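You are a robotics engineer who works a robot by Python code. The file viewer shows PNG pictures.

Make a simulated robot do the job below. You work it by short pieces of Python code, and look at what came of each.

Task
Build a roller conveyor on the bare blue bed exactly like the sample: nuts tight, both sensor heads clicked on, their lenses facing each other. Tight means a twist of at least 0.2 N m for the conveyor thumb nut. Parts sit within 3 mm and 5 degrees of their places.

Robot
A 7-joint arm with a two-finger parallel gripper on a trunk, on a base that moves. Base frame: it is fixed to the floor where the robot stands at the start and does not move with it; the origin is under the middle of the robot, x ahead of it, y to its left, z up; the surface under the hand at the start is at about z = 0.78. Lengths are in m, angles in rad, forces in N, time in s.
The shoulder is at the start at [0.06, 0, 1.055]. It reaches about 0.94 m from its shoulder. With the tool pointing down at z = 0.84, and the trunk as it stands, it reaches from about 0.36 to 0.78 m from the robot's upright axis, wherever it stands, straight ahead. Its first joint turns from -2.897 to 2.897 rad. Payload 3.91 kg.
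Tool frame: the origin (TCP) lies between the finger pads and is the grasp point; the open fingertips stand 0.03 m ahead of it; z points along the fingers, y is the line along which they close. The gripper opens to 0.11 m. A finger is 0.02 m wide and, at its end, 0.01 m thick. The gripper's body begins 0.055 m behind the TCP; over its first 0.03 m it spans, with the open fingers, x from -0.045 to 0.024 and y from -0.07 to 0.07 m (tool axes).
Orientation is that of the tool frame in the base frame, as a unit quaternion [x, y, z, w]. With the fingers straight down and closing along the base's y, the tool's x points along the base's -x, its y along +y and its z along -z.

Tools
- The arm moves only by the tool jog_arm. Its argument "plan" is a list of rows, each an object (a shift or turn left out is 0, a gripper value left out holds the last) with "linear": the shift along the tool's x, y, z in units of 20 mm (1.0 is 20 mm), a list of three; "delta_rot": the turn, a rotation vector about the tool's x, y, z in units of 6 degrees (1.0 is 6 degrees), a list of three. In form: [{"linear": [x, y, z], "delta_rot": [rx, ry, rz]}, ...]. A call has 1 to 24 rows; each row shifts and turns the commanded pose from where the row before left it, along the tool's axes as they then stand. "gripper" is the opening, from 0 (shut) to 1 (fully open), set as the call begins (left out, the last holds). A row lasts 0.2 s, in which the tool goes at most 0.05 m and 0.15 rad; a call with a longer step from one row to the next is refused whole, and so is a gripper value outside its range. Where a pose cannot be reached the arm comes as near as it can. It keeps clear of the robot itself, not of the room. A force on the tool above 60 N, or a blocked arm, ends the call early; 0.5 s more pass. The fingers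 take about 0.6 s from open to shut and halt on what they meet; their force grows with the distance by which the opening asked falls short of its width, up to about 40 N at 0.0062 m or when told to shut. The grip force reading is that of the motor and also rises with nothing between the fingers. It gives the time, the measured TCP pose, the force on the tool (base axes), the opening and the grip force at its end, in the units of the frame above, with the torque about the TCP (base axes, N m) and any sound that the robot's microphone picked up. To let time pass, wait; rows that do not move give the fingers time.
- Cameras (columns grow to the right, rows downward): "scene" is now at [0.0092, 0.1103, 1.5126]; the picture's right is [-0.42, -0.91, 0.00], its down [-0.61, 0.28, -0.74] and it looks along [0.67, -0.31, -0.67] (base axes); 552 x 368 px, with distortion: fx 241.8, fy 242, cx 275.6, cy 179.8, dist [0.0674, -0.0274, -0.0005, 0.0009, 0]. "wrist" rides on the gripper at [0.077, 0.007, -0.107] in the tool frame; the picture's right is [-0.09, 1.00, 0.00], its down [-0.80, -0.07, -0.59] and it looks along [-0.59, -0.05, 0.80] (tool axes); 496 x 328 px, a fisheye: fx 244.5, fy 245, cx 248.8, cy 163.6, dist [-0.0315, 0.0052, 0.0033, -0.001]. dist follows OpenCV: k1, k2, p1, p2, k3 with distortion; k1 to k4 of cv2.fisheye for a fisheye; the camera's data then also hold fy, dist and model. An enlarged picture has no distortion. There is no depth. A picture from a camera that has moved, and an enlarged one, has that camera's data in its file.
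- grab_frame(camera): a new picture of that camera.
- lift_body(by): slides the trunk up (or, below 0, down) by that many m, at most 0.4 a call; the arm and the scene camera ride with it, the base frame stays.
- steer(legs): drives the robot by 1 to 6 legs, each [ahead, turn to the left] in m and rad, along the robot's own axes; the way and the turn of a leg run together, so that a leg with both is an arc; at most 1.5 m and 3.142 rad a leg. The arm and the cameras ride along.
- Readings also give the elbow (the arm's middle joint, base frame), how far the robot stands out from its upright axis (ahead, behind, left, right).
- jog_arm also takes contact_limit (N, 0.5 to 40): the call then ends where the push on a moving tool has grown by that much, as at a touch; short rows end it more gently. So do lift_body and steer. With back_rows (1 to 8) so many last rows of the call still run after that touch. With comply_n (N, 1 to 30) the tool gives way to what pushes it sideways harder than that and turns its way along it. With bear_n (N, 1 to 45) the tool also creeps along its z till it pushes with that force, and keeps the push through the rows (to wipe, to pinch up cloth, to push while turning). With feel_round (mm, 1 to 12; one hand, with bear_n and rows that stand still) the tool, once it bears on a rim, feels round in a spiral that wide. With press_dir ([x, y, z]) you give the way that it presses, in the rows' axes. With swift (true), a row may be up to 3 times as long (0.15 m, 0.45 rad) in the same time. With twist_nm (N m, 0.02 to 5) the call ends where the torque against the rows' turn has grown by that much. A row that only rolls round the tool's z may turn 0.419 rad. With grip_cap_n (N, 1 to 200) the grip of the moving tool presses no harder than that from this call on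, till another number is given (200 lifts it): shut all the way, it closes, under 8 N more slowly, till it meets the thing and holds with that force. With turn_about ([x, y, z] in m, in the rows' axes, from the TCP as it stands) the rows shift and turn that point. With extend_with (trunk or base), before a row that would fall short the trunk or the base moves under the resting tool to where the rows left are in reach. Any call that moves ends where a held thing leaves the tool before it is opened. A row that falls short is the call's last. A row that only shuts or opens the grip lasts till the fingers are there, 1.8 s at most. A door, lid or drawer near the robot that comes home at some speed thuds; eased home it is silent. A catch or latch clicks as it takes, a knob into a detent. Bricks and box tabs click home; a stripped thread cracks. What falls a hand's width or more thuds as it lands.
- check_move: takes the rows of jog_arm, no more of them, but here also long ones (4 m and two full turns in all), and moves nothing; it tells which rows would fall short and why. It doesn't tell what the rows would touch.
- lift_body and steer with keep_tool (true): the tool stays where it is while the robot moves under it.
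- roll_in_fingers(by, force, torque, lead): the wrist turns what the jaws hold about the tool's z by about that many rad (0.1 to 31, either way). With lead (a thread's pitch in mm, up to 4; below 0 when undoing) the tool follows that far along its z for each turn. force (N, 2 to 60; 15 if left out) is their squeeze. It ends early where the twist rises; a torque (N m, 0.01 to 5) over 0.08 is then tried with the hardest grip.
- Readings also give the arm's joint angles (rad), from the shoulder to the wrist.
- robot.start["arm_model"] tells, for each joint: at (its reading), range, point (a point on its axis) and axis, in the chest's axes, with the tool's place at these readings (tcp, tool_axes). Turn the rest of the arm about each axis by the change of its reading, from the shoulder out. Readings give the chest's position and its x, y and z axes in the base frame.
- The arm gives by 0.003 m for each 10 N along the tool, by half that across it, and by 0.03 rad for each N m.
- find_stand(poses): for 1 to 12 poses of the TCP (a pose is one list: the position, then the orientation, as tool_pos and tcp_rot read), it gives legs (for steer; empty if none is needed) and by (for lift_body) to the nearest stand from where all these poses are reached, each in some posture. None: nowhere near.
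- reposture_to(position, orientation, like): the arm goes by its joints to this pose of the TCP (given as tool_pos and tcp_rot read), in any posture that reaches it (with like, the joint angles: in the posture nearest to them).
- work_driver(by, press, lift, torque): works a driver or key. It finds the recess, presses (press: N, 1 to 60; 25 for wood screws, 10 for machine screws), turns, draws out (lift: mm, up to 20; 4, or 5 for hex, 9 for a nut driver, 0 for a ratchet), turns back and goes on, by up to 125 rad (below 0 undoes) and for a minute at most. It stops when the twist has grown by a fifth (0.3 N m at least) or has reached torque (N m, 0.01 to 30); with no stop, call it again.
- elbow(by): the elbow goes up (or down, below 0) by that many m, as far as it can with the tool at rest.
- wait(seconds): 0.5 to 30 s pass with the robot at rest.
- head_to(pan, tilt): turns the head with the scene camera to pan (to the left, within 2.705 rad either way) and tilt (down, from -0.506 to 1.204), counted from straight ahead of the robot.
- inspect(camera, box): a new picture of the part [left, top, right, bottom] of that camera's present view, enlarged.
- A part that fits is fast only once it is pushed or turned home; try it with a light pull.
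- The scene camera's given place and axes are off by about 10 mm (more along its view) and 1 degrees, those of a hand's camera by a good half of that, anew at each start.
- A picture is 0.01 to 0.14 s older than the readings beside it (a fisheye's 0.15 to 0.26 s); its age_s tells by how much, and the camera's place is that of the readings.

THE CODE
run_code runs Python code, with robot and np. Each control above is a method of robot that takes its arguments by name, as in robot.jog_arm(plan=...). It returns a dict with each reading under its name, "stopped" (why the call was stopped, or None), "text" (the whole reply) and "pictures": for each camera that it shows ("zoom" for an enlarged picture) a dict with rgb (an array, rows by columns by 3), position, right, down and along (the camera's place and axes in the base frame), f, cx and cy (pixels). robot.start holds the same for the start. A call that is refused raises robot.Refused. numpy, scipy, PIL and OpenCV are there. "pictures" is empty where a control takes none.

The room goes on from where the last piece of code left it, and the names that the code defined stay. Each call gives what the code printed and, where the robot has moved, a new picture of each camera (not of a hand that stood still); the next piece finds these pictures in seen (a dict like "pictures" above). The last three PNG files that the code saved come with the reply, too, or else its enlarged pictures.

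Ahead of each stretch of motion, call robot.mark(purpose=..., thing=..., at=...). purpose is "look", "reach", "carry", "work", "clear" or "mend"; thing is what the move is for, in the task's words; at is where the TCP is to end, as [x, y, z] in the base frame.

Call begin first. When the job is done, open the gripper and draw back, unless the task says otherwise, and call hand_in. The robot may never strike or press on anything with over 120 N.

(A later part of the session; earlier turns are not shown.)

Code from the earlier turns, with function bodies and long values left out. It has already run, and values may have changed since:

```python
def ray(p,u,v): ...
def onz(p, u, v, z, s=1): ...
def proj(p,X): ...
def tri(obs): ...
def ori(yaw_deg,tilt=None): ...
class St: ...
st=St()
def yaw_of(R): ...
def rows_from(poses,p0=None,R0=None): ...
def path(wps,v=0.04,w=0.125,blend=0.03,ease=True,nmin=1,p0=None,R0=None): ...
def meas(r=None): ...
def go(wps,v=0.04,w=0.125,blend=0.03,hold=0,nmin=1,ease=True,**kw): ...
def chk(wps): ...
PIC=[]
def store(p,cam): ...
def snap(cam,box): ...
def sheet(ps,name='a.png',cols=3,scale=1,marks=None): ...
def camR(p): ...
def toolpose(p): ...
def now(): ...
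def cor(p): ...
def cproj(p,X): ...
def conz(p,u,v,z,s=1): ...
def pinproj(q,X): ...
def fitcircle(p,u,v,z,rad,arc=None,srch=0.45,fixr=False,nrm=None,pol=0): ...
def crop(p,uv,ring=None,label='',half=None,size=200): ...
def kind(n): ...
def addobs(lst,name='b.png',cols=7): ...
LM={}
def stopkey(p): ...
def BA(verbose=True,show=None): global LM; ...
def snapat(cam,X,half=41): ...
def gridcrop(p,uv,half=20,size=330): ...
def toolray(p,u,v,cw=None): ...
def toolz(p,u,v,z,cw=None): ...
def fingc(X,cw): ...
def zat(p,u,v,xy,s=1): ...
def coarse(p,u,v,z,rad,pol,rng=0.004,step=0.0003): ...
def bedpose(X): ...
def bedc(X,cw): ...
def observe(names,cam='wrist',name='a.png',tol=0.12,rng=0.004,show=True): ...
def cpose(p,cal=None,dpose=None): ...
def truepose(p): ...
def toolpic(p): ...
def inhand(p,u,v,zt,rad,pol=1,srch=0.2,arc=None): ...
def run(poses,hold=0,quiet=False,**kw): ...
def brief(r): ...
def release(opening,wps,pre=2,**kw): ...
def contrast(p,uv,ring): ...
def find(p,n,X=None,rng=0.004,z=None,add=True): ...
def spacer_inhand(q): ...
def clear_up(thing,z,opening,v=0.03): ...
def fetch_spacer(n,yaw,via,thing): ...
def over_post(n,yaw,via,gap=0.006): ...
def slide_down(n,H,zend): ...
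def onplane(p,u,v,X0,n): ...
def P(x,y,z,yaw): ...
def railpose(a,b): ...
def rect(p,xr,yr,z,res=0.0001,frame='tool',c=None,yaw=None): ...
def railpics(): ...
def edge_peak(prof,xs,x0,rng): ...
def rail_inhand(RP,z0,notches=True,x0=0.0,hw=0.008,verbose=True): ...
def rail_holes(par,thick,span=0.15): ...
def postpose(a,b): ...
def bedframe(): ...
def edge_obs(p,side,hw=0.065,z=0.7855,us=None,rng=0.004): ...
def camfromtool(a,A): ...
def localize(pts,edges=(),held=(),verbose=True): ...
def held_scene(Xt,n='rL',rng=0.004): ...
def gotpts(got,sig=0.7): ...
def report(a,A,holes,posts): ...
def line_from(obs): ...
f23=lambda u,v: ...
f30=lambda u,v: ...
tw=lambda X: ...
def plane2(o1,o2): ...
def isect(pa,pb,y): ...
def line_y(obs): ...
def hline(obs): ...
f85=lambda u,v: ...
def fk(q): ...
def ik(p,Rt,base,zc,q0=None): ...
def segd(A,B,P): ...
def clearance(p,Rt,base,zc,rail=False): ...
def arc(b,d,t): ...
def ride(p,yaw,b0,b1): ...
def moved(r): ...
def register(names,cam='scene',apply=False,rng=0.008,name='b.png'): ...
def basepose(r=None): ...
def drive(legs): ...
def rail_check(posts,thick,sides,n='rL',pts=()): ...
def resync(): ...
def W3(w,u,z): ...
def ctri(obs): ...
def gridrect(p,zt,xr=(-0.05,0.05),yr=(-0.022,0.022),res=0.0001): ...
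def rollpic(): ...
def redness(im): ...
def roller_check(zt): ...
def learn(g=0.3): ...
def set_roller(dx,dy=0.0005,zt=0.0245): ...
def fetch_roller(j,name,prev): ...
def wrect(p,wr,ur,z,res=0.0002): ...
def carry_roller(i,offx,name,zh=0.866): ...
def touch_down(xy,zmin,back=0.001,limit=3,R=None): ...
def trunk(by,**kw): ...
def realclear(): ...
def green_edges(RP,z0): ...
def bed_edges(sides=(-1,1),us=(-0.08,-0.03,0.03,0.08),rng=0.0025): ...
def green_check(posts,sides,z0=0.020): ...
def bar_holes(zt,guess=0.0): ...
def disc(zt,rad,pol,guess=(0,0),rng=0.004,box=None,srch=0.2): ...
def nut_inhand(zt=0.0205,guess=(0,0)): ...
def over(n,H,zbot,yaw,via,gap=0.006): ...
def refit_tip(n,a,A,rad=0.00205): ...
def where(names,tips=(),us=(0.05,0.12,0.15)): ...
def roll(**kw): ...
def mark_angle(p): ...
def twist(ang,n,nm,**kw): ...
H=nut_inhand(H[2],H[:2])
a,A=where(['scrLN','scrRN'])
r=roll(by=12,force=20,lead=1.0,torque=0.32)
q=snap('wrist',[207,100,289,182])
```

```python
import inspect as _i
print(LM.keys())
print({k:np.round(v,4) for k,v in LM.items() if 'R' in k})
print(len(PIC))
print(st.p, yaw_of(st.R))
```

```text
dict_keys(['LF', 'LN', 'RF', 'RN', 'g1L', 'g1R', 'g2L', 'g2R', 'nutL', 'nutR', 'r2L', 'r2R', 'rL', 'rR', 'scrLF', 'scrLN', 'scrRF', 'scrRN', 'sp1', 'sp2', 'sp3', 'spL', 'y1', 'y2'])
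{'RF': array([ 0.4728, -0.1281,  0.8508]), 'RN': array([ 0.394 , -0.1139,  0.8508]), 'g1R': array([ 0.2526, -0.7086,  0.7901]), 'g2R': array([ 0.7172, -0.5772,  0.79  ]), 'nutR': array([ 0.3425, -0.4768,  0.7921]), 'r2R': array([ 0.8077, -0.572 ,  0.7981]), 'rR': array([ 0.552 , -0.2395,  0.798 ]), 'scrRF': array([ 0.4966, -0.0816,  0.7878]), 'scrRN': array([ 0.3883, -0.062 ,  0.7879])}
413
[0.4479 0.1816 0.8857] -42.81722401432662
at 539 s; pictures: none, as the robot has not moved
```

```python
g=robot.grab_frame(camera='scene')
from PIL import Image
Image.fromarray(g['pictures']['scene']['rgb']).resize((1104,736),Image.LANCZOS).save('full.png')
a=snapat('scene',np.array([0.728,0.125,0.795]),half=25)
b=snapat('scene',np.array([0.76,-0.18,0.795]),half=25)
c=snapat('scene',np.array([0.80,-0.105,0.91]),half=31)
d=snapat('scene',np.array([0.43,-0.12,0.84]),half=36)
print(type(a), len(PIC))
sheet([a,b,c,d],'a.png',cols=2)
```

```text
<class 'dict'> 417
at 539 s; pictures: full.png, a.png
```

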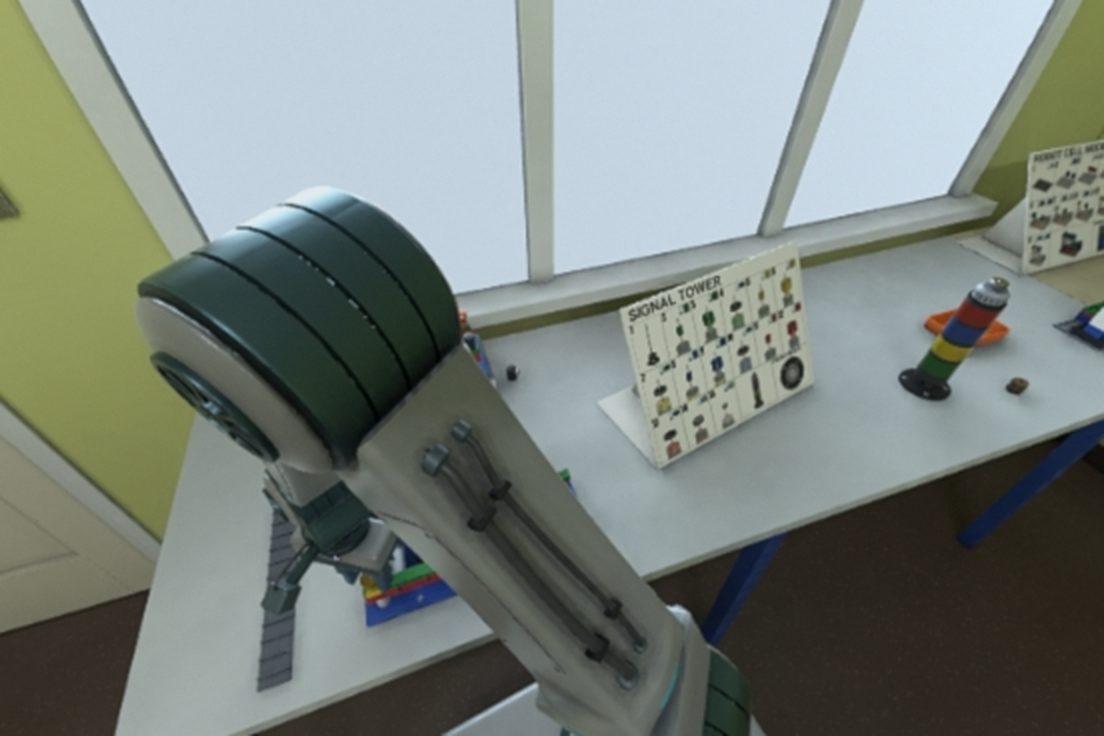

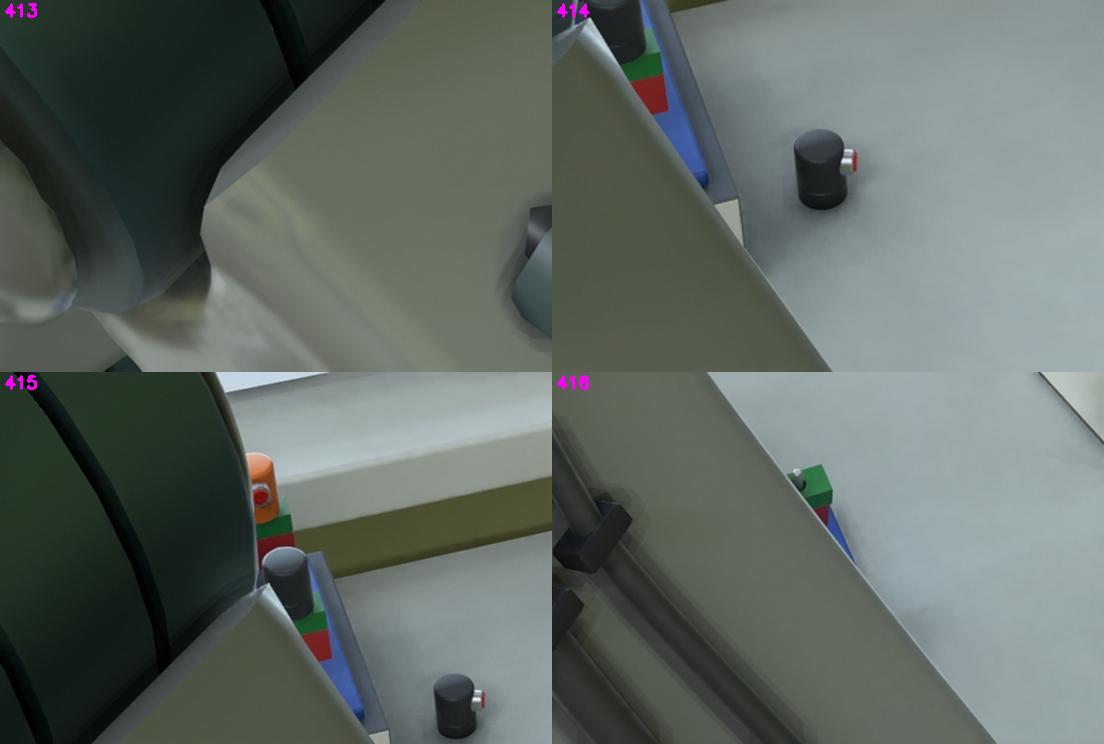

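```python
sheet([PIC[i] for i in [10,12,66,85,96,172]],'a.png',cols=3)
sheet([PIC[i] for i in [8,19,30,33,170,171]],'b.png',cols=3)
for i in [10,12,66,85,96,172,8,19,30,33,170,171]:
    p=PIC[i]; print(i,p['rgb'].shape,np.round(p['position'],3),round(p['f'],1), [k for k in p.keys() if k not in('rgb','position','right','down','along','f','cx','cy')])
```

```text
10 (496, 496, 3) [ 0.361 -0.05   1.182] 1284.2 ['age_s', 'cam', 'tp', 'tR', 'w', 'id', 't', 'head', 'chest', 'odo']
12 (372, 552, 3) [0.009 0.11  1.513] 1476.8 ['age_s', 'cam', 'tp', 'tR', 'w', 'id', 't', 'head', 'chest', 'odo']
66 (496, 496, 3) [0.62  0.033 0.958] 539.7 ['age_s', 'cam', 'tp', 'tR', 'w', 'id', 't', 'head', 'chest', 'odo']
85 (372, 552, 3) [0.009 0.11  1.512] 1456.4 ['age_s', 'cam', 'tp', 'tR', 'w', 'id', 't', 'head', 'chest', 'odo']
96 (372, 552, 3) [0.009 0.11  1.513] 1347.0 ['age_s', 'cam', 'tp', 'tR', 'w', 'id', 't', 'head', 'chest', 'odo']
172 (496, 496, 3) [ 0.706 -0.196  1.122] 774.9 ['age_s', 'cam', 'tp', 'tR', 'w', 'id', 't', 'head', 'chest', 'odo']
8 (496, 496, 3) [ 0.361 -0.05   1.182] 1168.4 ['age_s', 'cam', 'tp', 'tR', 'w', 'id', 't', 'head', 'chest', 'odo']
19 (496, 496, 3) [0.465 0.034 1.097] 1208.9 ['age_s', 'cam', 'tp', 'tR', 'w', 'id', 't', 'head', 'chest', 'odo']
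30 (372, 552, 3) [0.009 0.11  1.513] 1456.4 ['age_s', 'cam', 'tp', 'tR', 'w', 'id', 't', 'head', 'chest', 'odo']
33 (372, 552, 3) [0.009 0.11  1.513] 1456.4 ['age_s', 'cam', 'tp', 'tR', 'w', 'id', 't', 'head', 'chest', 'odo']
170 (496, 496, 3) [ 0.706 -0.196  1.122] 993.1 ['age_s', 'cam', 'tp', 'tR', 'w', 'id', 't', 'head', 'chest', 'odo']
171 (372, 552, 3) [0.244 0.064 1.622] 1465.3 ['age_s', 'cam', 'tp', 'tR', 'w', 'id', 't', 'head', 'chest', 'odo']
at 539 s; pictures: a.png, b.png
```

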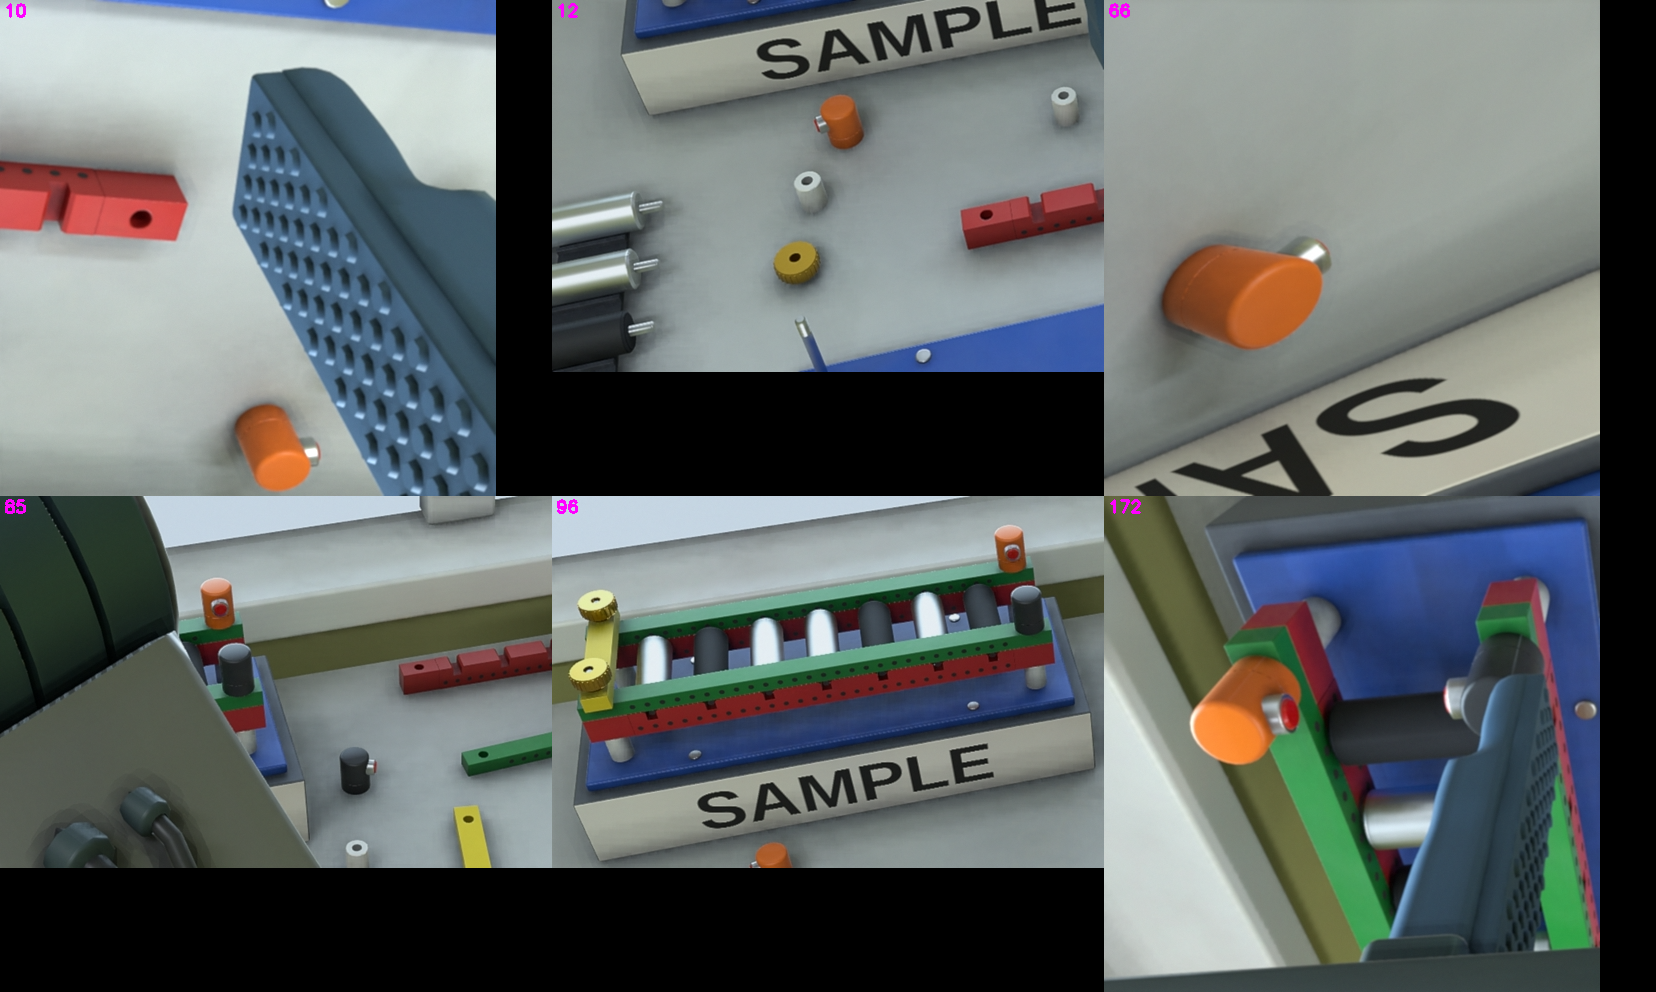

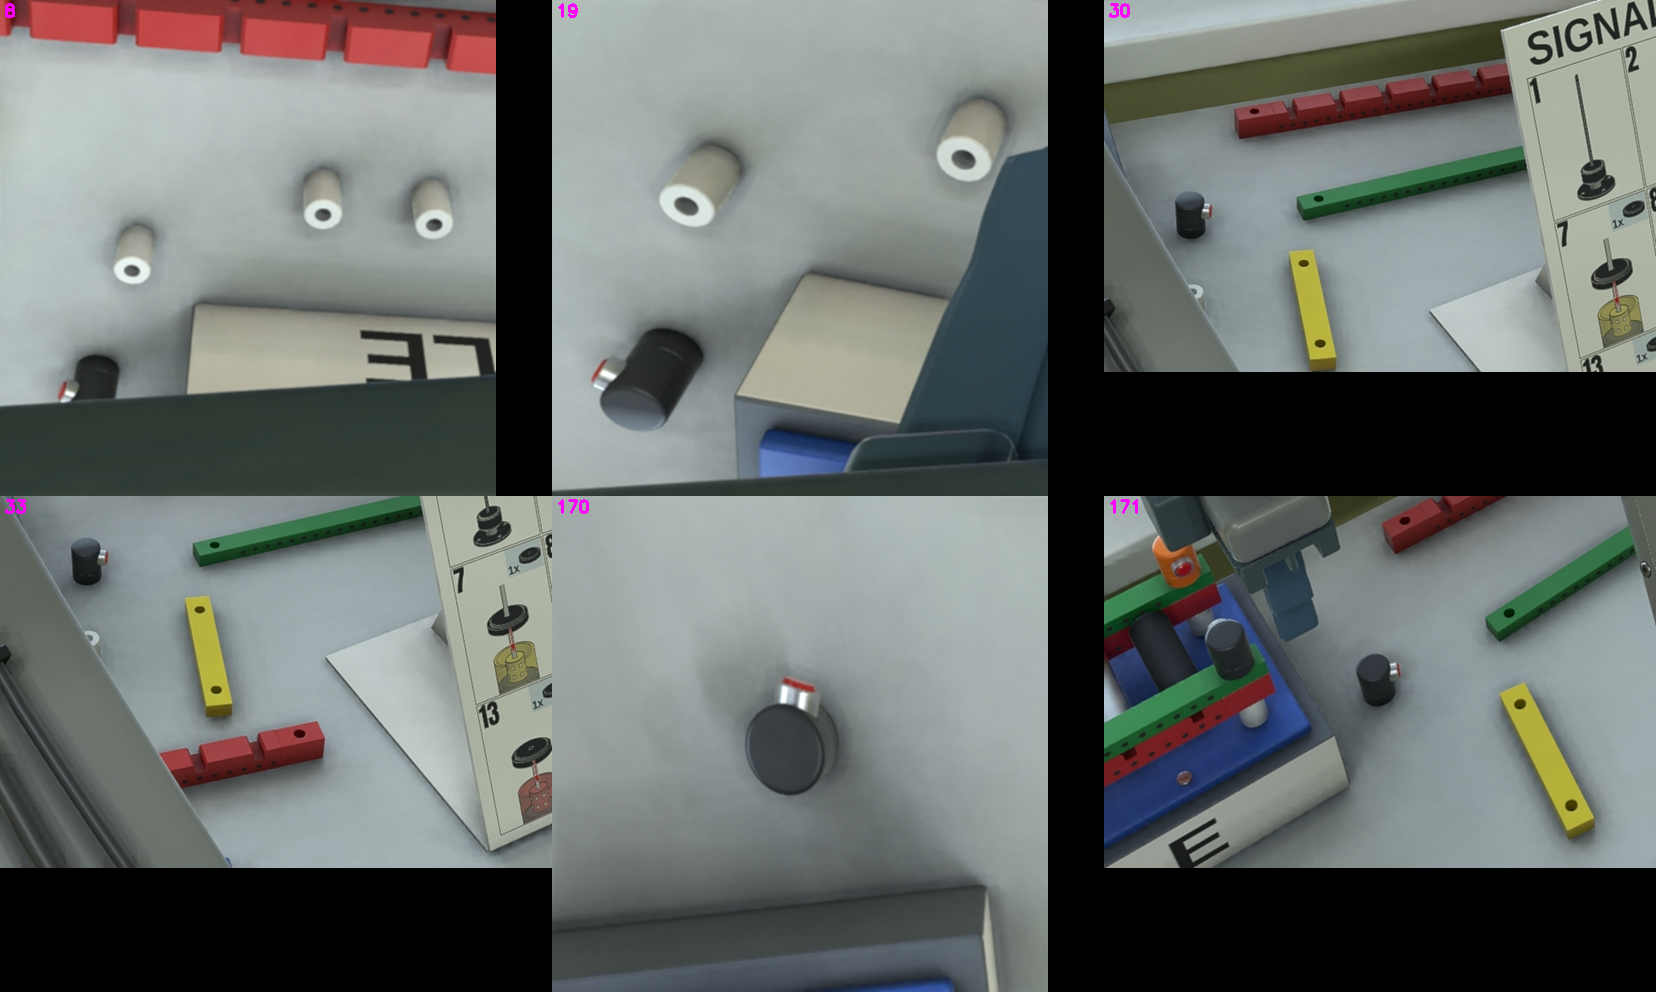

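```python
import cv2
def cropz(i,cx,cy,h=60,s=4):
    im=PIC[i]['rgb']; H,W=im.shape[:2]
    pad=cv2.copyMakeBorder(im,h,h,h,h,cv2.BORDER_CONSTANT)
    c=pad[cy:cy+2*h,cx:cx+2*h]
    c=cv2.resize(c,None,fx=s,fy=s,interpolation=cv2.INTER_CUBIC)
    for k in range((cx-h)//10*10+10,cx+h,10):
        x=int((k-(cx-h)+0.5)*s); cv2.line(c,(x,0),(x,8),(255,255,0),1)
        if k%20==0: cv2.putText(c,str(k),(x-12,20),0,0.35,(255,255,0),1)
    for k in range((cy-h)//10*10+10,cy+h,10):
        y=int((k-(cy-h)+0.5)*s); cv2.line(c,(0,y),(8,y),(255,255,0),1)
        if k%20==0: cv2.putText(c,str(k),(10,y+4),0,0.35,(255,255,0),1)
    return c
ims=[cropz(10,278,447),cropz(12,287,122),cropz(66,145,295,h=120,s=2),cropz(170,240,240,h=80,s=3),cropz(19,95,380,h=80,s=3),cropz(414,272,168)]
Image.fromarray(np.vstack([np.hstack(ims[:3]),np.hstack(ims[3:])])).save('a.png')
```

```text
at 539 s; pictures: a.png
```

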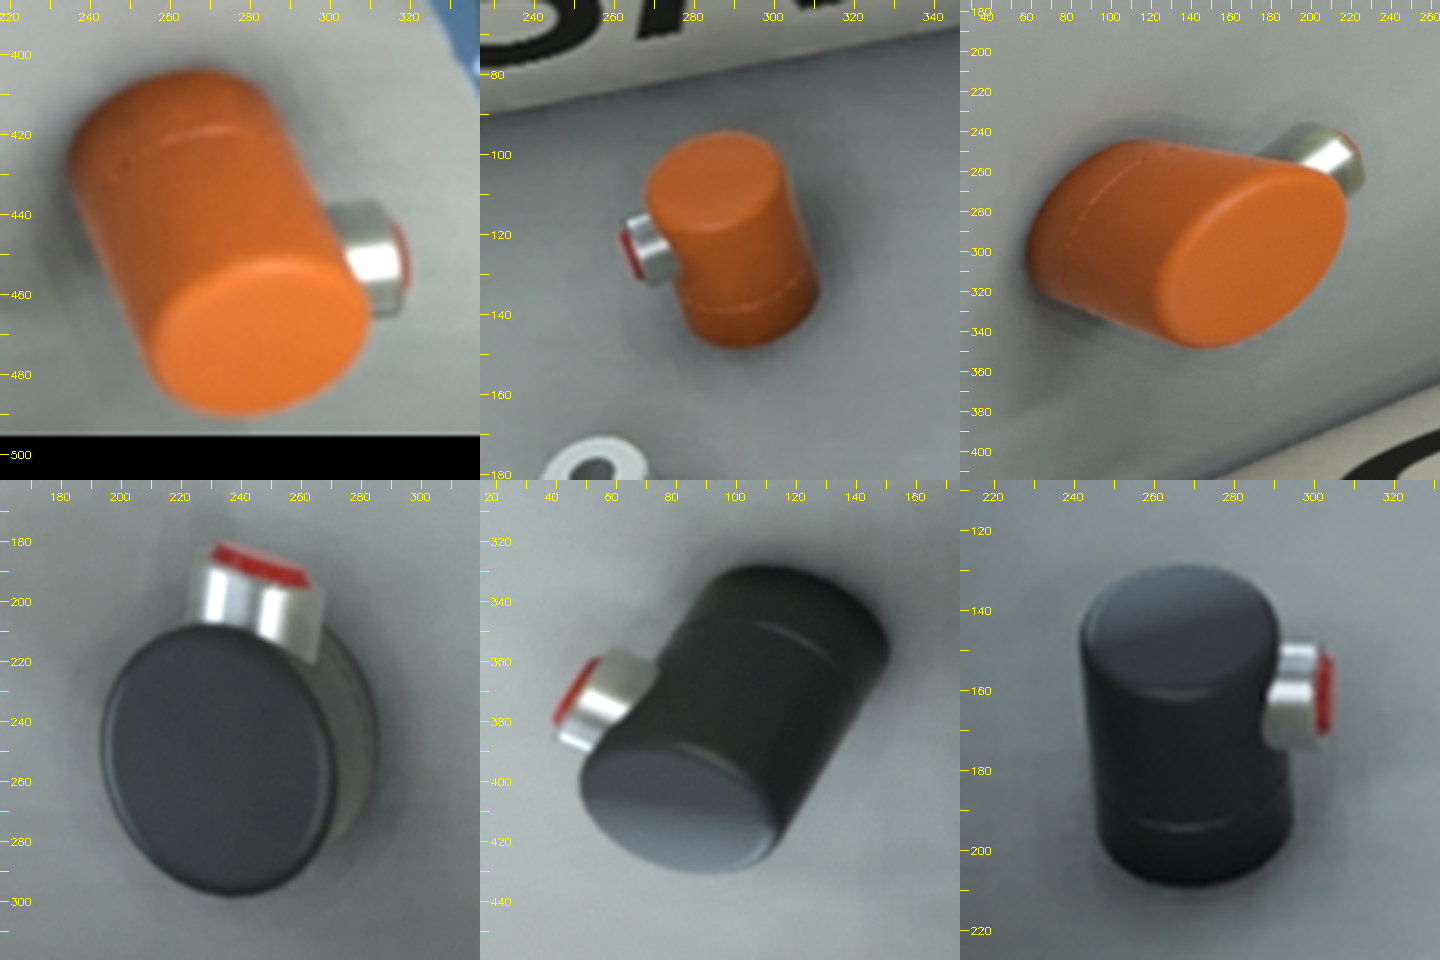

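```python
def T(obs):
    r=ctri([(PIC[i],u,v) for i,u,v in obs]); return r
print('o top',T([(10,282.5,471),(12,285.5,106.5),(66,171,303)]))
print('b top',T([(170,232.5,252.5),(19,82,409),(414,266.5,145)]))
print('b top',T([(170,232.5,252.5),(19,82,409)]))
print('b lens',T([(170,247,186),(19,46,369),(414,303.5,161)]))
for i,u,v in [(10,282.5,471),(12,285.5,106.5),(66,171,303)]: print(i,conz(PIC[i],u,v,0.810))
for i,u,v in [(170,232.5,252.5),(19,82,409),(414,266.5,145)]: print(i,conz(PIC[i],u,v,0.810))
```

```text
o top (array([0.7223, 0.1183, 0.8081]), [0.0001, 0.0003, 0.0004])
b top (array([ 0.7741, -0.1833,  0.8065]), [0.0003, 0.0005, 0.0001])
b top (array([ 0.7741, -0.1832,  0.8066]), [0.0004, 0.0004])
b lens (array([ 0.7655, -0.1966,  0.7977]), [0.0001, 0.0001, 0.0])
10 [0.7206 0.1176 0.81  ]
12 [0.7208 0.1184 0.81  ]
66 [0.7206 0.1169 0.81  ]
170 [ 0.7731 -0.1837  0.81  ]
19 [ 0.7707 -0.1804  0.81  ]
414 [ 0.7707 -0.182   0.81  ]
at 539 s; pictures: none, as the robot has not moved
```

```python
from scipy.optimize import least_squares
from scipy.spatial import ConvexHull
def circ(c,a,b,r,n=72):
    t=np.linspace(0,2*np.pi,n,endpoint=False)
    return c+r*(np.outer(np.cos(t),a)+np.outer(np.sin(t),b))
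SM=dict(r=0.010,h=0.028,zl=0.009,rl=0.0055,L=0.0148,rr=0.004,L2=0.016)
def smodel(top,yaw,M=SM,ax=np.array([0,0,1.]),x0=np.array([1.,0,0])):
    y0=np.cross(ax,x0)
    d=np.cos(np.radians(yaw))*x0+np.sin(np.radians(yaw))*y0; e=np.cross(ax,d)
    top=np.array(top,float); lc=top-ax*M['zl']
    return dict(top=circ(top,d,e,M['r']),bot=circ(top-ax*M['h'],d,e,M['r']),l0=circ(lc+d*0.0085,e,ax,M['rl']),l1=circ(lc+d*M['L'],e,ax,M['rl']),l2=circ(lc+d*M['L2'],e,ax,M['rr']))
def P2(p,Xs): return np.array([cproj(p,X)[:2] for X in Xs])
def overlay(i,top,yaw,M=SM,size=480,proj=None,**kw):
    p=PIC[i]; m=smodel(top,yaw,M,**kw); pr=proj or P2
    uv={k:pr(p,v) for k,v in m.items()}
    al=np.vstack(list(uv.values())); c=(al.min(0)+al.max(0))/2; h=(al.max(0)-al.min(0)).max()*0.62
    s=size/(2*h)
    A=np.array([[s,0,size/2-s*c[0]],[0,s,size/2-s*c[1]]])
    im=cv2.warpAffine(p['rgb'],A,(size,size),flags=cv2.INTER_CUBIC)
    for k,v in uv.items():
        for q in (v@A[:,:2].T+A[:,2])[::2]:
            cv2.circle(im,(int(round(q[0])),int(round(q[1]))),1,(0,255,0) if k in('top','bot') else (0,255,255),-1)
    cv2.putText(im,str(i),(4,16),0,0.6,(255,0,255),2)
    return im
print(cproj(PIC[10],np.array([0.7223,0.1183,0.8081])))
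ot=[0.7223,0.1183,0.8078]; bt=[0.7741,-0.1833,0.8066]
ims=[overlay(i,ot,100) for i in (10,12,66)]+[overlay(i,bt,-122.9) for i in (170,19,414)]
Image.fromarray(np.vstack([np.hstack(ims[:3]),np.hstack(ims[3:])])).save('a.png')
```

```text
[282.1792 470.7164]
at 539 s; pictures: a.png
```

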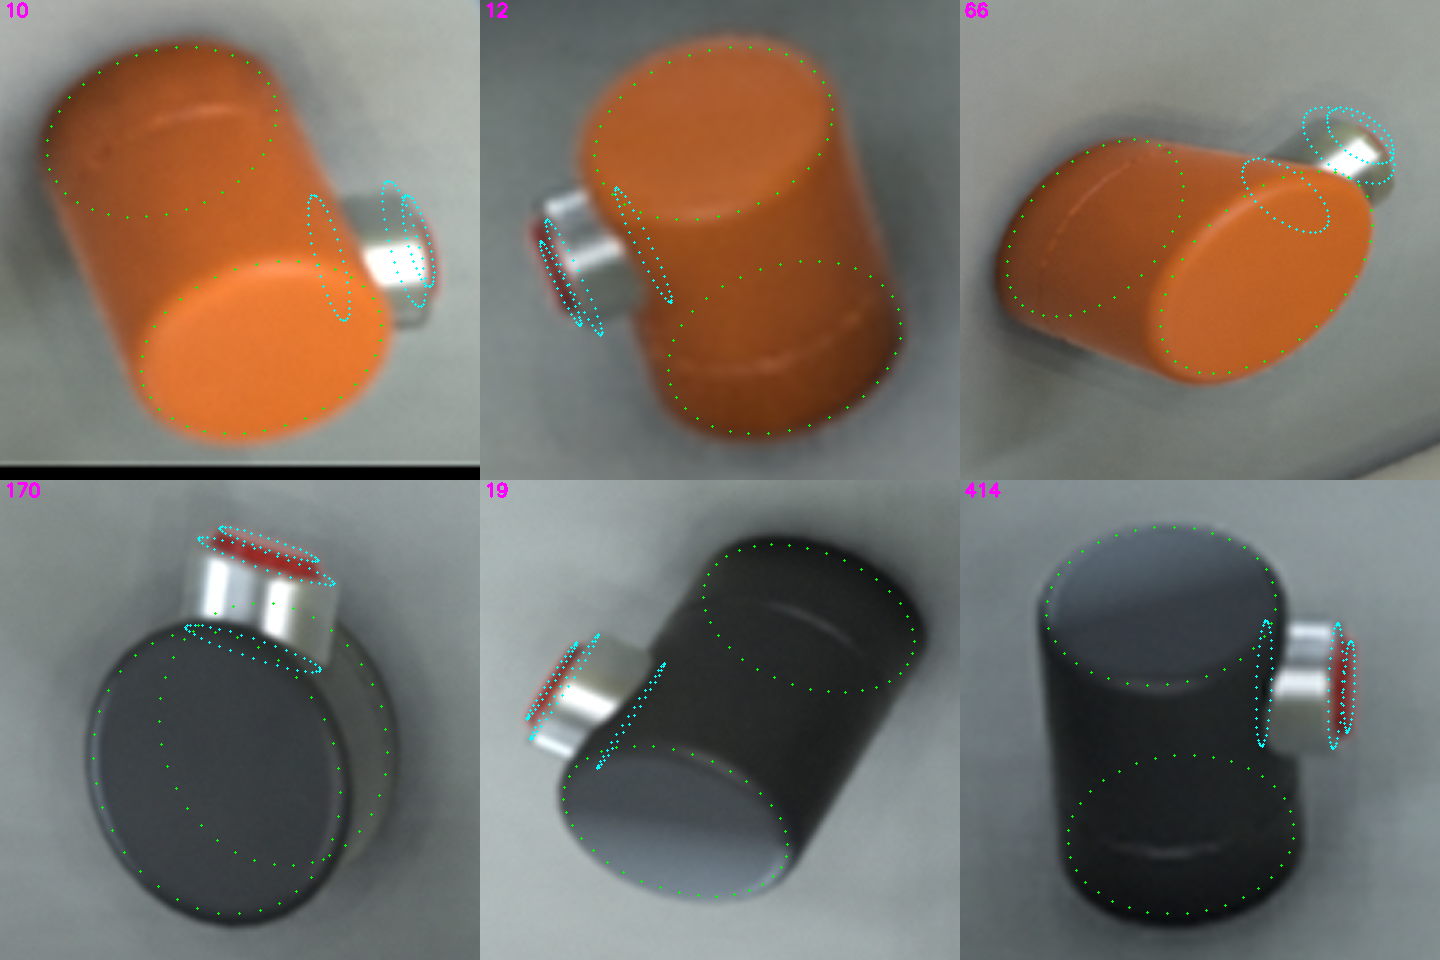

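```python
SM.update(r=0.011,zl=0.0085,rl=0.006,L=0.0146,rr=0.0045,L2=0.0156)
for nm,u,v,z in [('nutN',36,173,0.925),('nutF',45,106,0.925),('sN',474,98,0.927),('sF',457,36,0.927),('standTL',22,309,0.838),('standTR',537,213,0.838),('standBL',48,364,0.779),('standBR',543,271,0.779),('redBL',37,246,0.867),('redBR',502,166,0.867)]:
    X=conz(PIC[96],u,v,z); print(nm,np.round(X,4),np.round(tw(X),4))
print(tw(np.array(ot)),tw(np.array(bt)))
r=robot.wait(seconds=0.5) if False else None
print(robot.start['arm_model'].keys() if hasattr(robot.start['arm_model'],'keys') else robot.start['arm_model'])
print(robot.start['arm_model'])
print({k:v for k,v in now().items() if k not in('pictures','text')} if isinstance(now(),dict) else now())
```

```text
nutN [0.8282 0.1942 0.925 ] [0.78  0.339 0.925]
nutF [0.904  0.1792 0.925 ] [0.857 0.338 0.925]
sN [ 0.7761 -0.1025  0.927 ] [0.782 0.038 0.927]
sF [ 0.856  -0.1175  0.927 ] [0.863 0.037 0.927]
standTL [0.7978 0.2333 0.838 ] [0.743 0.372 0.838]
standTR [ 0.7357 -0.1293  0.838 ] [0.747 0.004 0.838]
standBL [0.7992 0.2331 0.779 ] [0.745 0.372 0.779]
standBR [ 0.7334 -0.1294  0.779 ] [0.745 0.004 0.779]
redBL [0.8245 0.2114 0.867 ] [0.773 0.355 0.867]
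redBR [ 0.7652 -0.1148  0.867 ] [0.773 0.024 0.867]
[0.69  0.245 0.808] [ 0.794 -0.042  0.807]
dict_keys(['at', 'range', 'point', 'axis', 'slides', 'tcp', 'tool_axes'])
{'at': [0.16528, 0.06824, 0.01693, 2.05355, -0.0014, 1.01997, -0.14765], 'range': [[-2.86234, 2.86234], [-1.46608, 2.05949], [-2.56563, 2.56563], [0.03491, 2.56563], [-2.86234, 2.86234], [-2.00713, 2.00713], [-3.00197, 3.00197]], 'point': [[0.06, -0.0001, -0.1599], [0.06, -0.0001, 0.0001], [0.0676, -0.0013, 0.1138], [0.1228, -0.0099, 0.3766], [0.2368, -0.0269, 0.3502], [0.4373, -0.0568, 0.2256], [0.4373, -0.0568, 0.1556]], 'axis': [[0.0, 0.0001, -1.0], [0.1646, 0.9864, 0.0001], [0.0672, -0.0113, 0.9977], [0.1479, 0.989, 0.0012], [0.8428, -0.1253, -0.5234], [0.1471, 0.9891, 0.0], [0.0, 0.0, -1.0]], 'slides': [False, False, False, False, False, False, False], 'tcp': [0.4373, -0.0567, 0.0206], 'tool_axes': [[-1.0, 0.0001, 0.0], [0.0001, 1.0, 0.0], [0.0, 0.0, -1.0]]}
(array([0.448 , 0.1816, 0.8856]), Rotation.from_matrix(array([[-0.7335,  0.6796, -0.009 ],
                            [ 0.6797,  0.7335,  0.0002],
                            [ 0.0068, -0.006 , -1.    ]])))
at 539 s; pictures: none, as the robot has not moved
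```

```python
pg=snap('scene',[120,225,228,315])
def drawbox(p,tp,tR,xr,yr,zr,im,col,s=2):
    C=[[x,y,z] for x in xr for y in yr for z in zr]
    uv=[cproj(p,tp+tR.apply(c))*s for c in C]
    for i in range(8):
        for j in range(i):
            if bin(i^j).count('1')==1: cv2.line(im,tuple(np.int32(uv[i])),tuple(np.int32(uv[j])),col,1)
im=cv2.resize(pg['rgb'],None,fx=2,fy=2,interpolation=cv2.INTER_CUBIC)
tp,tR=now()
drawbox(pg,tp,tR,(-0.045,0.024),(-0.07,0.07),(-0.055,-0.085),im,(255,255,0))
Image.fromarray(im).save('a.png')
from scipy.spatial.transform import Rotation as Rot
def longrows(wps):
    rows=[];p,R=st.p.copy(),st.R
    for q,Q in wps:
        q=np.array(q,float)
        rows.append(dict(linear=list(R.inv().apply(q-p)/0.02),delta_rot=list((R.inv()*Q).as_rotvec()/np.radians(6))))
        p,R=q,Q
    return rows
wps=[([0.448,0.1816,0.93],ori(-42.8)),([0.7223,0.1183,0.90],ori(-95)),([0.7223,0.1183,0.819],ori(-95)),([0.7223,0.1183,0.92],ori(-95)),([0.473,-0.128,0.90],ori(-18)),([0.473,-0.128,0.88],ori(-18)),([0.473,-0.128,0.94],ori(-18)),([0.77,-0.19,0.95],ori(62)),([0.774,-0.183,0.819],ori(62)),([0.77,-0.19,0.95],ori(62)),([0.55,-0.15,0.95],ori(120)),([0.394,-0.114,0.92],ori(174.7)),([0.394,-0.114,0.88],ori(174.7))]
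r=robot.check_move(plan=longrows(wps)); print(r['text'])
```

```text
every row is in reach
at 539 s; pictures: scene, wrist, a.png
```

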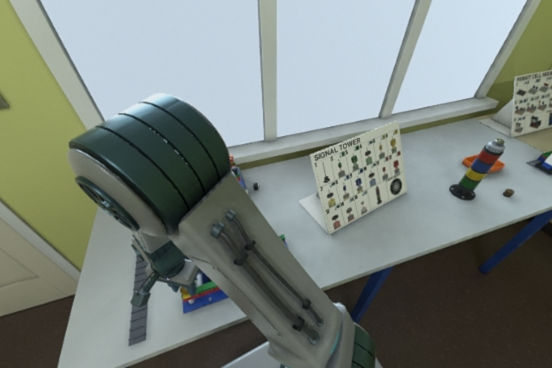

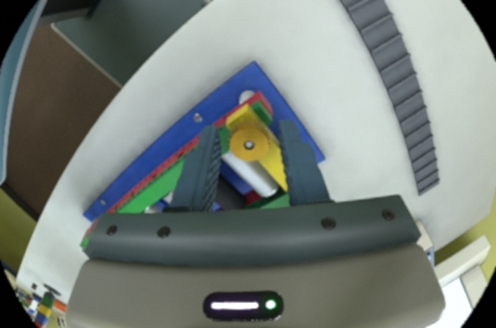

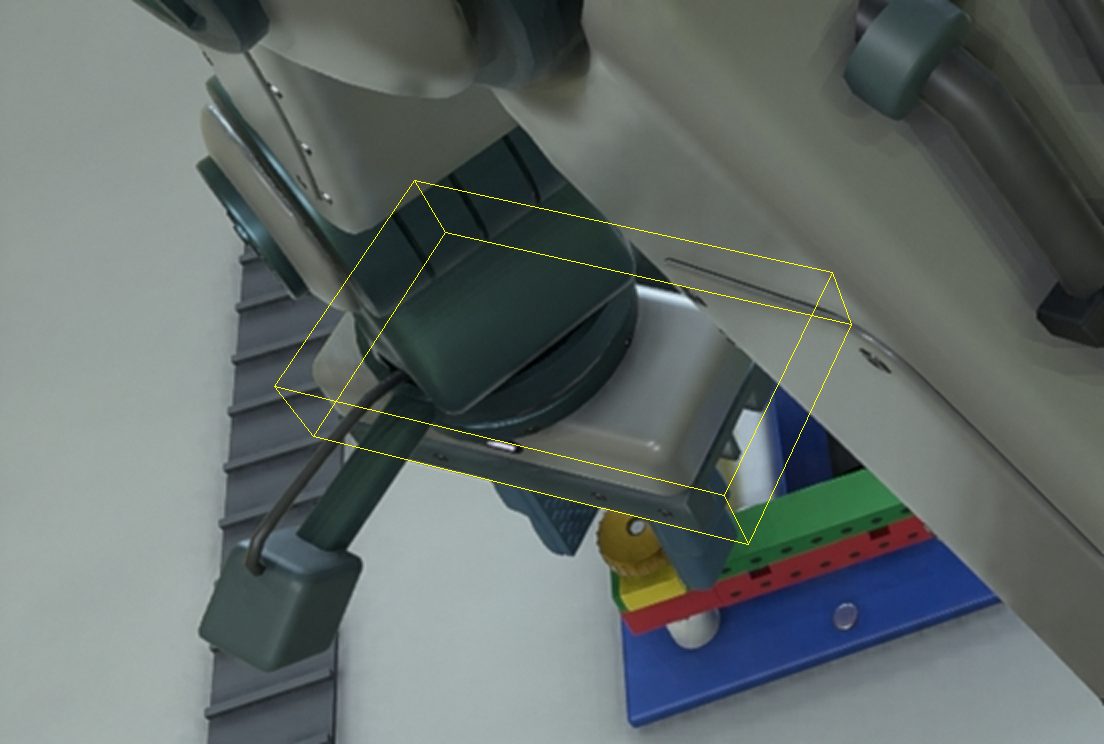

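```python
robot.mark(purpose='clear',thing='conveyor thumb nut',at=[0.448,0.1816,0.92])
O=np.array([0.7223,0.1183,0.807])
poses=path([([0.448,0.1816,0.922],st.R),([0.50,0.17,0.928],ori(-50)),([0.68,0.127,0.905],ori(-84)),([O[0]-0.001,O[1],0.875],ori(-87)),([O[0]-0.0005,O[1],0.848],ori(-87))],v=0.04,blend=0.025)
print(len(poses))
for p_,R_ in poses: print(np.round(p_,4),round(yaw_of(R_),1))
```

```text
10
[0.448  0.1816 0.9071] -42.8
[0.4765 0.1752 0.9253] -46.8
[0.5143 0.1666 0.926 ] -52.7
[0.5513 0.1577 0.9214] -59.7
[0.5882 0.1489 0.9167] -66.7
[0.6251 0.1401 0.912 ] -73.6
[0.662  0.1313 0.9072] -80.6
[0.6964 0.1235 0.893 ] -85.2
[0.7214 0.1183 0.8655] -87.0
[0.7218 0.1183 0.848 ] -87.0
at 539 s; pictures: none, as the robot has not moved
```

```python
R0=st.R
run([(np.array([0.448,0.1816,0.899]),R0),(np.array([0.450,0.1812,0.916]),R0)]+poses[1:2],gripper=0.39) if False else None
robot.mark(purpose='reach',thing='orange sensor head',at=[0.7223,0.1183,0.819])
pp=[(np.array([0.448,0.1816,0.899]),R0),(np.array([0.451,0.181,0.917]),R0)]+poses[1:8]+[(np.array([0.715,0.1195,0.875]),ori(-86.5)),(np.array([0.721,0.1183,0.858]),ori(-87)),poses[-1]]
r=run(pp,hold=2,gripper=0.39)
print(r['text'][:700])
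p1=snapat('wrist',O-[0,0,0.01],half=41)
im=overlay(len(PIC)-1,O,93,size=700)
Image.fromarray(im).save('a.png')
```

```text
t 541.9 p [0.7232 0.1182 0.8503] yaw -87.24 err [ 1.4 -0.1  2.3] erot [ 1.5 -4.2 -4.3] F [0.1, 0.7, 0.4] T [-0.01, 0.0, -0.01] w 0.0426 gf 0.0 ['mean force: [-0.06, 0.02, -0.12]', 'stops so far: 1, the hardest at 71 N']
time_s: 541.9
tool_pos: [0.7232, 0.1182, 0.8503]
tcp_rot: [0.69, 0.724, 0.002, 0.001]
ft_force: [0.1, 0.7, 0.4]
mean force: [-0.06, 0.02, -0.12]
torque: [-0.01, 0.0, -0.01]
gripper_width: 0.0426
gripper_force: 0.0
joint angles: [-0.496, 0.984, -0.374, 1.325, 0.4, 0.902, 1.475]
elbow: [0.4231, 0.1156, 1.2456]
joints allow a turn about the tool's z of: [1.745, -5.236]
trunk travel left (down, up): [-0.508, 0.102]
robot x, y, heading: [0.0551, -0.0073, -0.076]
stands out: [0.718, 0.256, 0.273, 0.258]
chest position: [0.0527, -0.004, 1.0629]
chest axes: [[0.9972, -0.0749, -0.0001], [0.0749, 0.9972, -0.0001], [0.0001, 0.0001, 1.0]]
head pan, tilt: [-0.435, 0.74]
stops so far: 1, the hardest at 71
at 542 s; pictures: scene, wrist, a.png
```

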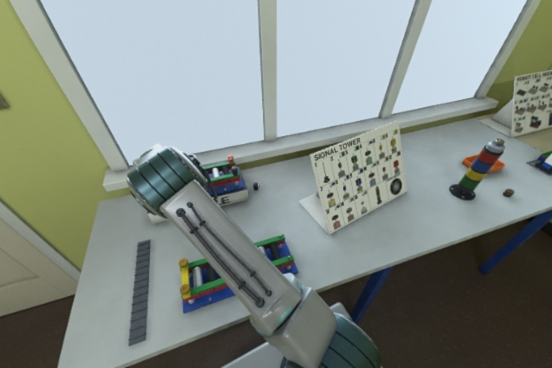

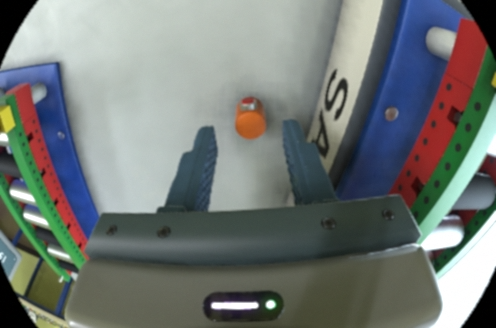

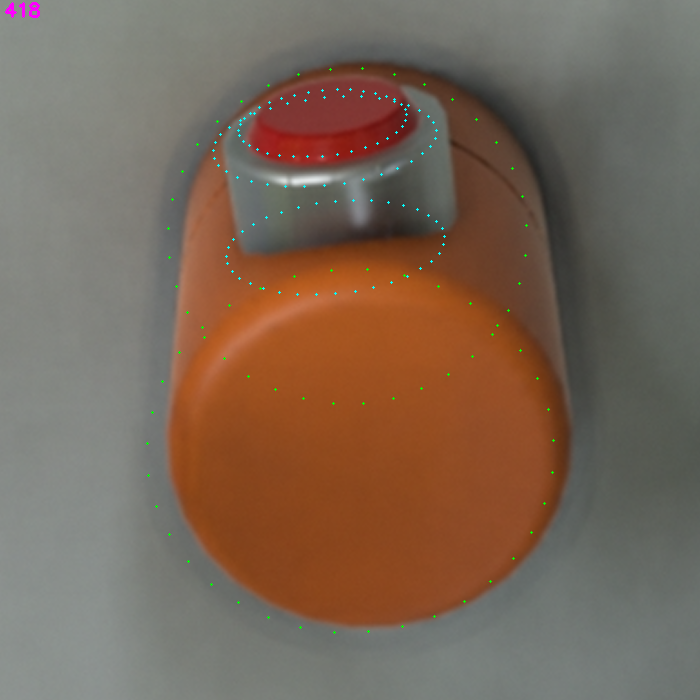

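```python
def hull_sd(P,Q):
    h=ConvexHull(P); return (Q@h.equations[:,:2].T+h.equations[:,2]).max(1)
def sens_pts(top,yaw,M=SM,ax=np.array([0,0,1.]),x0=np.array([1.,0,0])):
    y0=np.cross(ax,x0); d=np.cos(np.radians(yaw))*x0+np.sin(np.radians(yaw))*y0; e=np.cross(ax,d)
    top=np.array(top,float); r=M['r']; lc=top-ax*M['zl']
    body=np.vstack([circ(top,d,e,r-0.0012,48),circ(top-ax*0.0004,d,e,r-0.0004,48),circ(top-ax*0.0012,d,e,r,48),circ(top-ax*(M['h']-0.0005),d,e,r,48)])
    red=np.vstack([circ(lc+d*M['L'],e,ax,M['rr'],32),circ(lc+d*M['L2'],e,ax,M['rr'],32)])
    return body,red
def contour(mask):
    cs,_=cv2.findContours(mask.astype(np.uint8),cv2.RETR_EXTERNAL,cv2.CHAIN_APPROX_NONE)
    return max(cs,key=cv2.contourArea)[:,0,:].astype(float)
p=PIC[418]; rgb=cv2.GaussianBlur(p['rgb'],(0,0),1).astype(float)
Rr,G,B=rgb[...,0],rgb[...,1],rgb[...,2]
om=(Rr-B>25)
red=(Rr-G>45)&(G-B<8)
co=contour(cv2.morphologyEx(om.astype(np.uint8),cv2.MORPH_CLOSE,np.ones((5,5))))
co=contour(cv2.fillConvexPoly(np.zeros(om.shape,np.uint8),cv2.convexHull(co.astype(np.int32)),1))[::4]
cr=contour(cv2.morphologyEx(red.astype(np.uint8),cv2.MORPH_OPEN,np.ones((5,5))))[::2]
def res(x):
    M=dict(SM,r=x[4],zl=x[5],rr=x[6]); top=[x[0],x[1],x[2]]
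    b,rd=sens_pts(top,x[3],M)
    return np.r_[hull_sd(P2(p,b),co),hull_sd(P2(p,rd),cr),(x[2]-0.807)*3000]
s=least_squares(res,[0.7223,0.1183,0.807,93,0.011,0.0085,0.0045],x_scale=[1e-3,1e-3,1e-3,1,1e-3,1e-3,1e-3],loss='soft_l1')
print(s.x,np.sqrt(np.mean(s.fun**2)))
SM.update(r=s.x[4],zl=s.x[5],rr=s.x[6])
tp,tR=now(); print('in tool',tR.inv().apply(s.x[:3]-tp),'tool yaw',yaw_of(tR))
Image.fromarray(np.hstack([overlay(418,s.x[:3],s.x[3],size=600),cv2.resize(np.dstack([om,red,red*0]).astype(np.uint8)*255,(600,600))])).save('a.png')
Ofit=s.x.copy()
```

```text
[ 0.7233  0.1224  0.8153 94.6015  0.0105  0.0084  0.0038] 3.2079312119706733
in tool [0.0042 0.0012 0.0346] tool yaw -87.25036481636776
at 542 s; pictures: a.png
```

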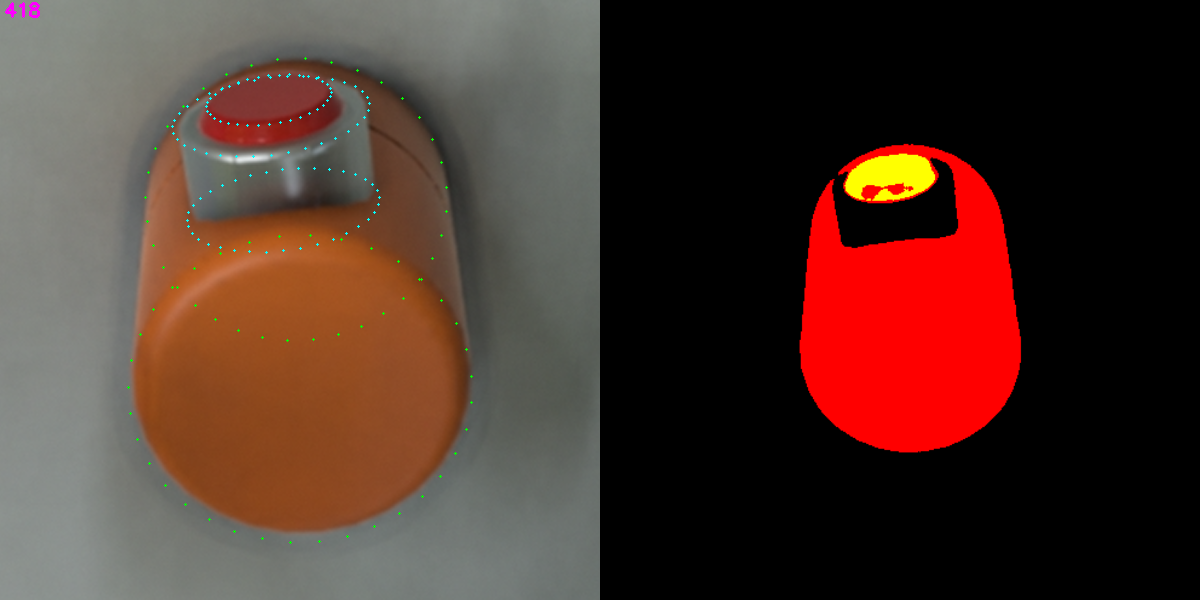

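```python
def hullc(mask,step=3):
    c=contour(mask); return contour(cv2.fillConvexPoly(np.zeros(mask.shape,np.uint8),cv2.convexHull(c.astype(np.int32)),1))[::step]
def redc(p):
    rgb=cv2.GaussianBlur(p['rgb'],(0,0),1).astype(float); Rr,G,B=rgb[...,0],rgb[...,1],rgb[...,2]
    red=(Rr-G>45)&(G-B<0.2*(Rr-G))
    return hullc(cv2.morphologyEx(red.astype(np.uint8),cv2.MORPH_OPEN,np.ones((5,5))),2),red
cr,red=redc(p)
def res(x):
    M=dict(SM,r=x[4],zl=x[5],rr=x[6],h=x[2]-0.779,L=x[7],L2=x[7]+0.0012); top=[x[0],x[1],x[2]]
    b,rd=sens_pts(top,x[3],M)
    return np.r_[hull_sd(P2(p,b),co),hull_sd(P2(p,rd),cr),(x[7]-0.0145)*3000,(x[5]-0.0085)*3000]
s=least_squares(res,[0.7223,0.1183,0.807,93,0.011,0.0085,0.0045,0.0146],x_scale=[1e-3,1e-3,1e-3,1,1e-3,1e-3,1e-3,1e-3],loss='soft_l1')
print(s.x,np.sqrt(np.mean(s.fun**2)))
x=s.x; SM.update(r=x[4],zl=x[5],rr=x[6],h=x[2]-0.779,L=x[7],L2=x[7]+0.0012)
print('in tool',tR.inv().apply(s.x[:3]-tp),'tool yaw',yaw_of(tR))
Image.fromarray(np.hstack([overlay(418,s.x[:3],s.x[3],size=600),cv2.resize(np.dstack([om,red,red*0]).astype(np.uint8)*255,(600,600))])).save('a.png')
Ofit=s.x.copy()
```

```text
[ 0.7233  0.1188  0.8086 94.9524  0.011   0.0086  0.0043  0.0151] 0.5649910401680956
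in tool [0.0006 0.001  0.0413] tool yaw -87.25036481636776
at 542 s; pictures: a.png
```

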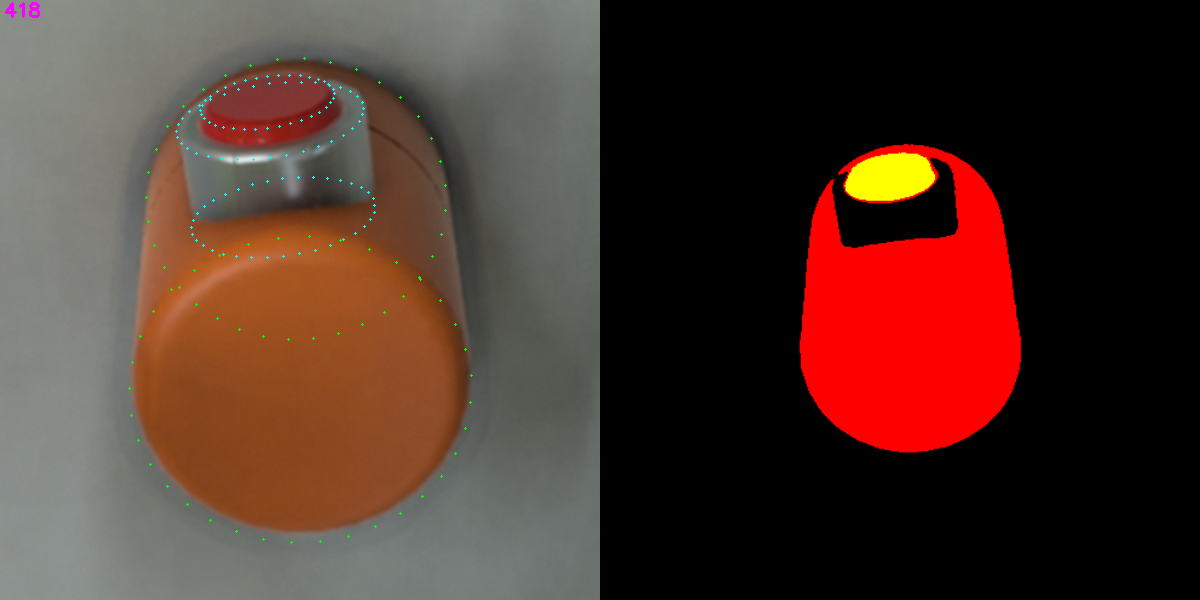

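```python
robot.mark(purpose='reach',thing='orange sensor head',at=[0.7233,0.1188,0.819])
r=go([([0.7222,0.1188,0.8185],ori(-85))],v=0.012,hold=1,nmin=3)
r=robot.jog_arm(plan=[{}],gripper=0.0,grip_cap_n=40); print(r['tool_pos'],r['gripper_width'],r['gripper_force'],r['ft_force'],r['stopped'])
```

```text
t 543.2 p [0.7216 0.1199 0.8188] yaw -85.22 err [-0.6  1.1  0.3] erot [ 0.1 -2.8 -3.8] F [-0.9, -0.1, -0.8] T [-0.02, -0.02, 0.0] w 0.0426 gf 0.0 ['stops so far: 1, the hardest at 71 N']
[0.7212, 0.1191, 0.82] 0.0203 39.7 [0.5, -0.4, 0.2] None
at 544 s; pictures: scene, wrist
```

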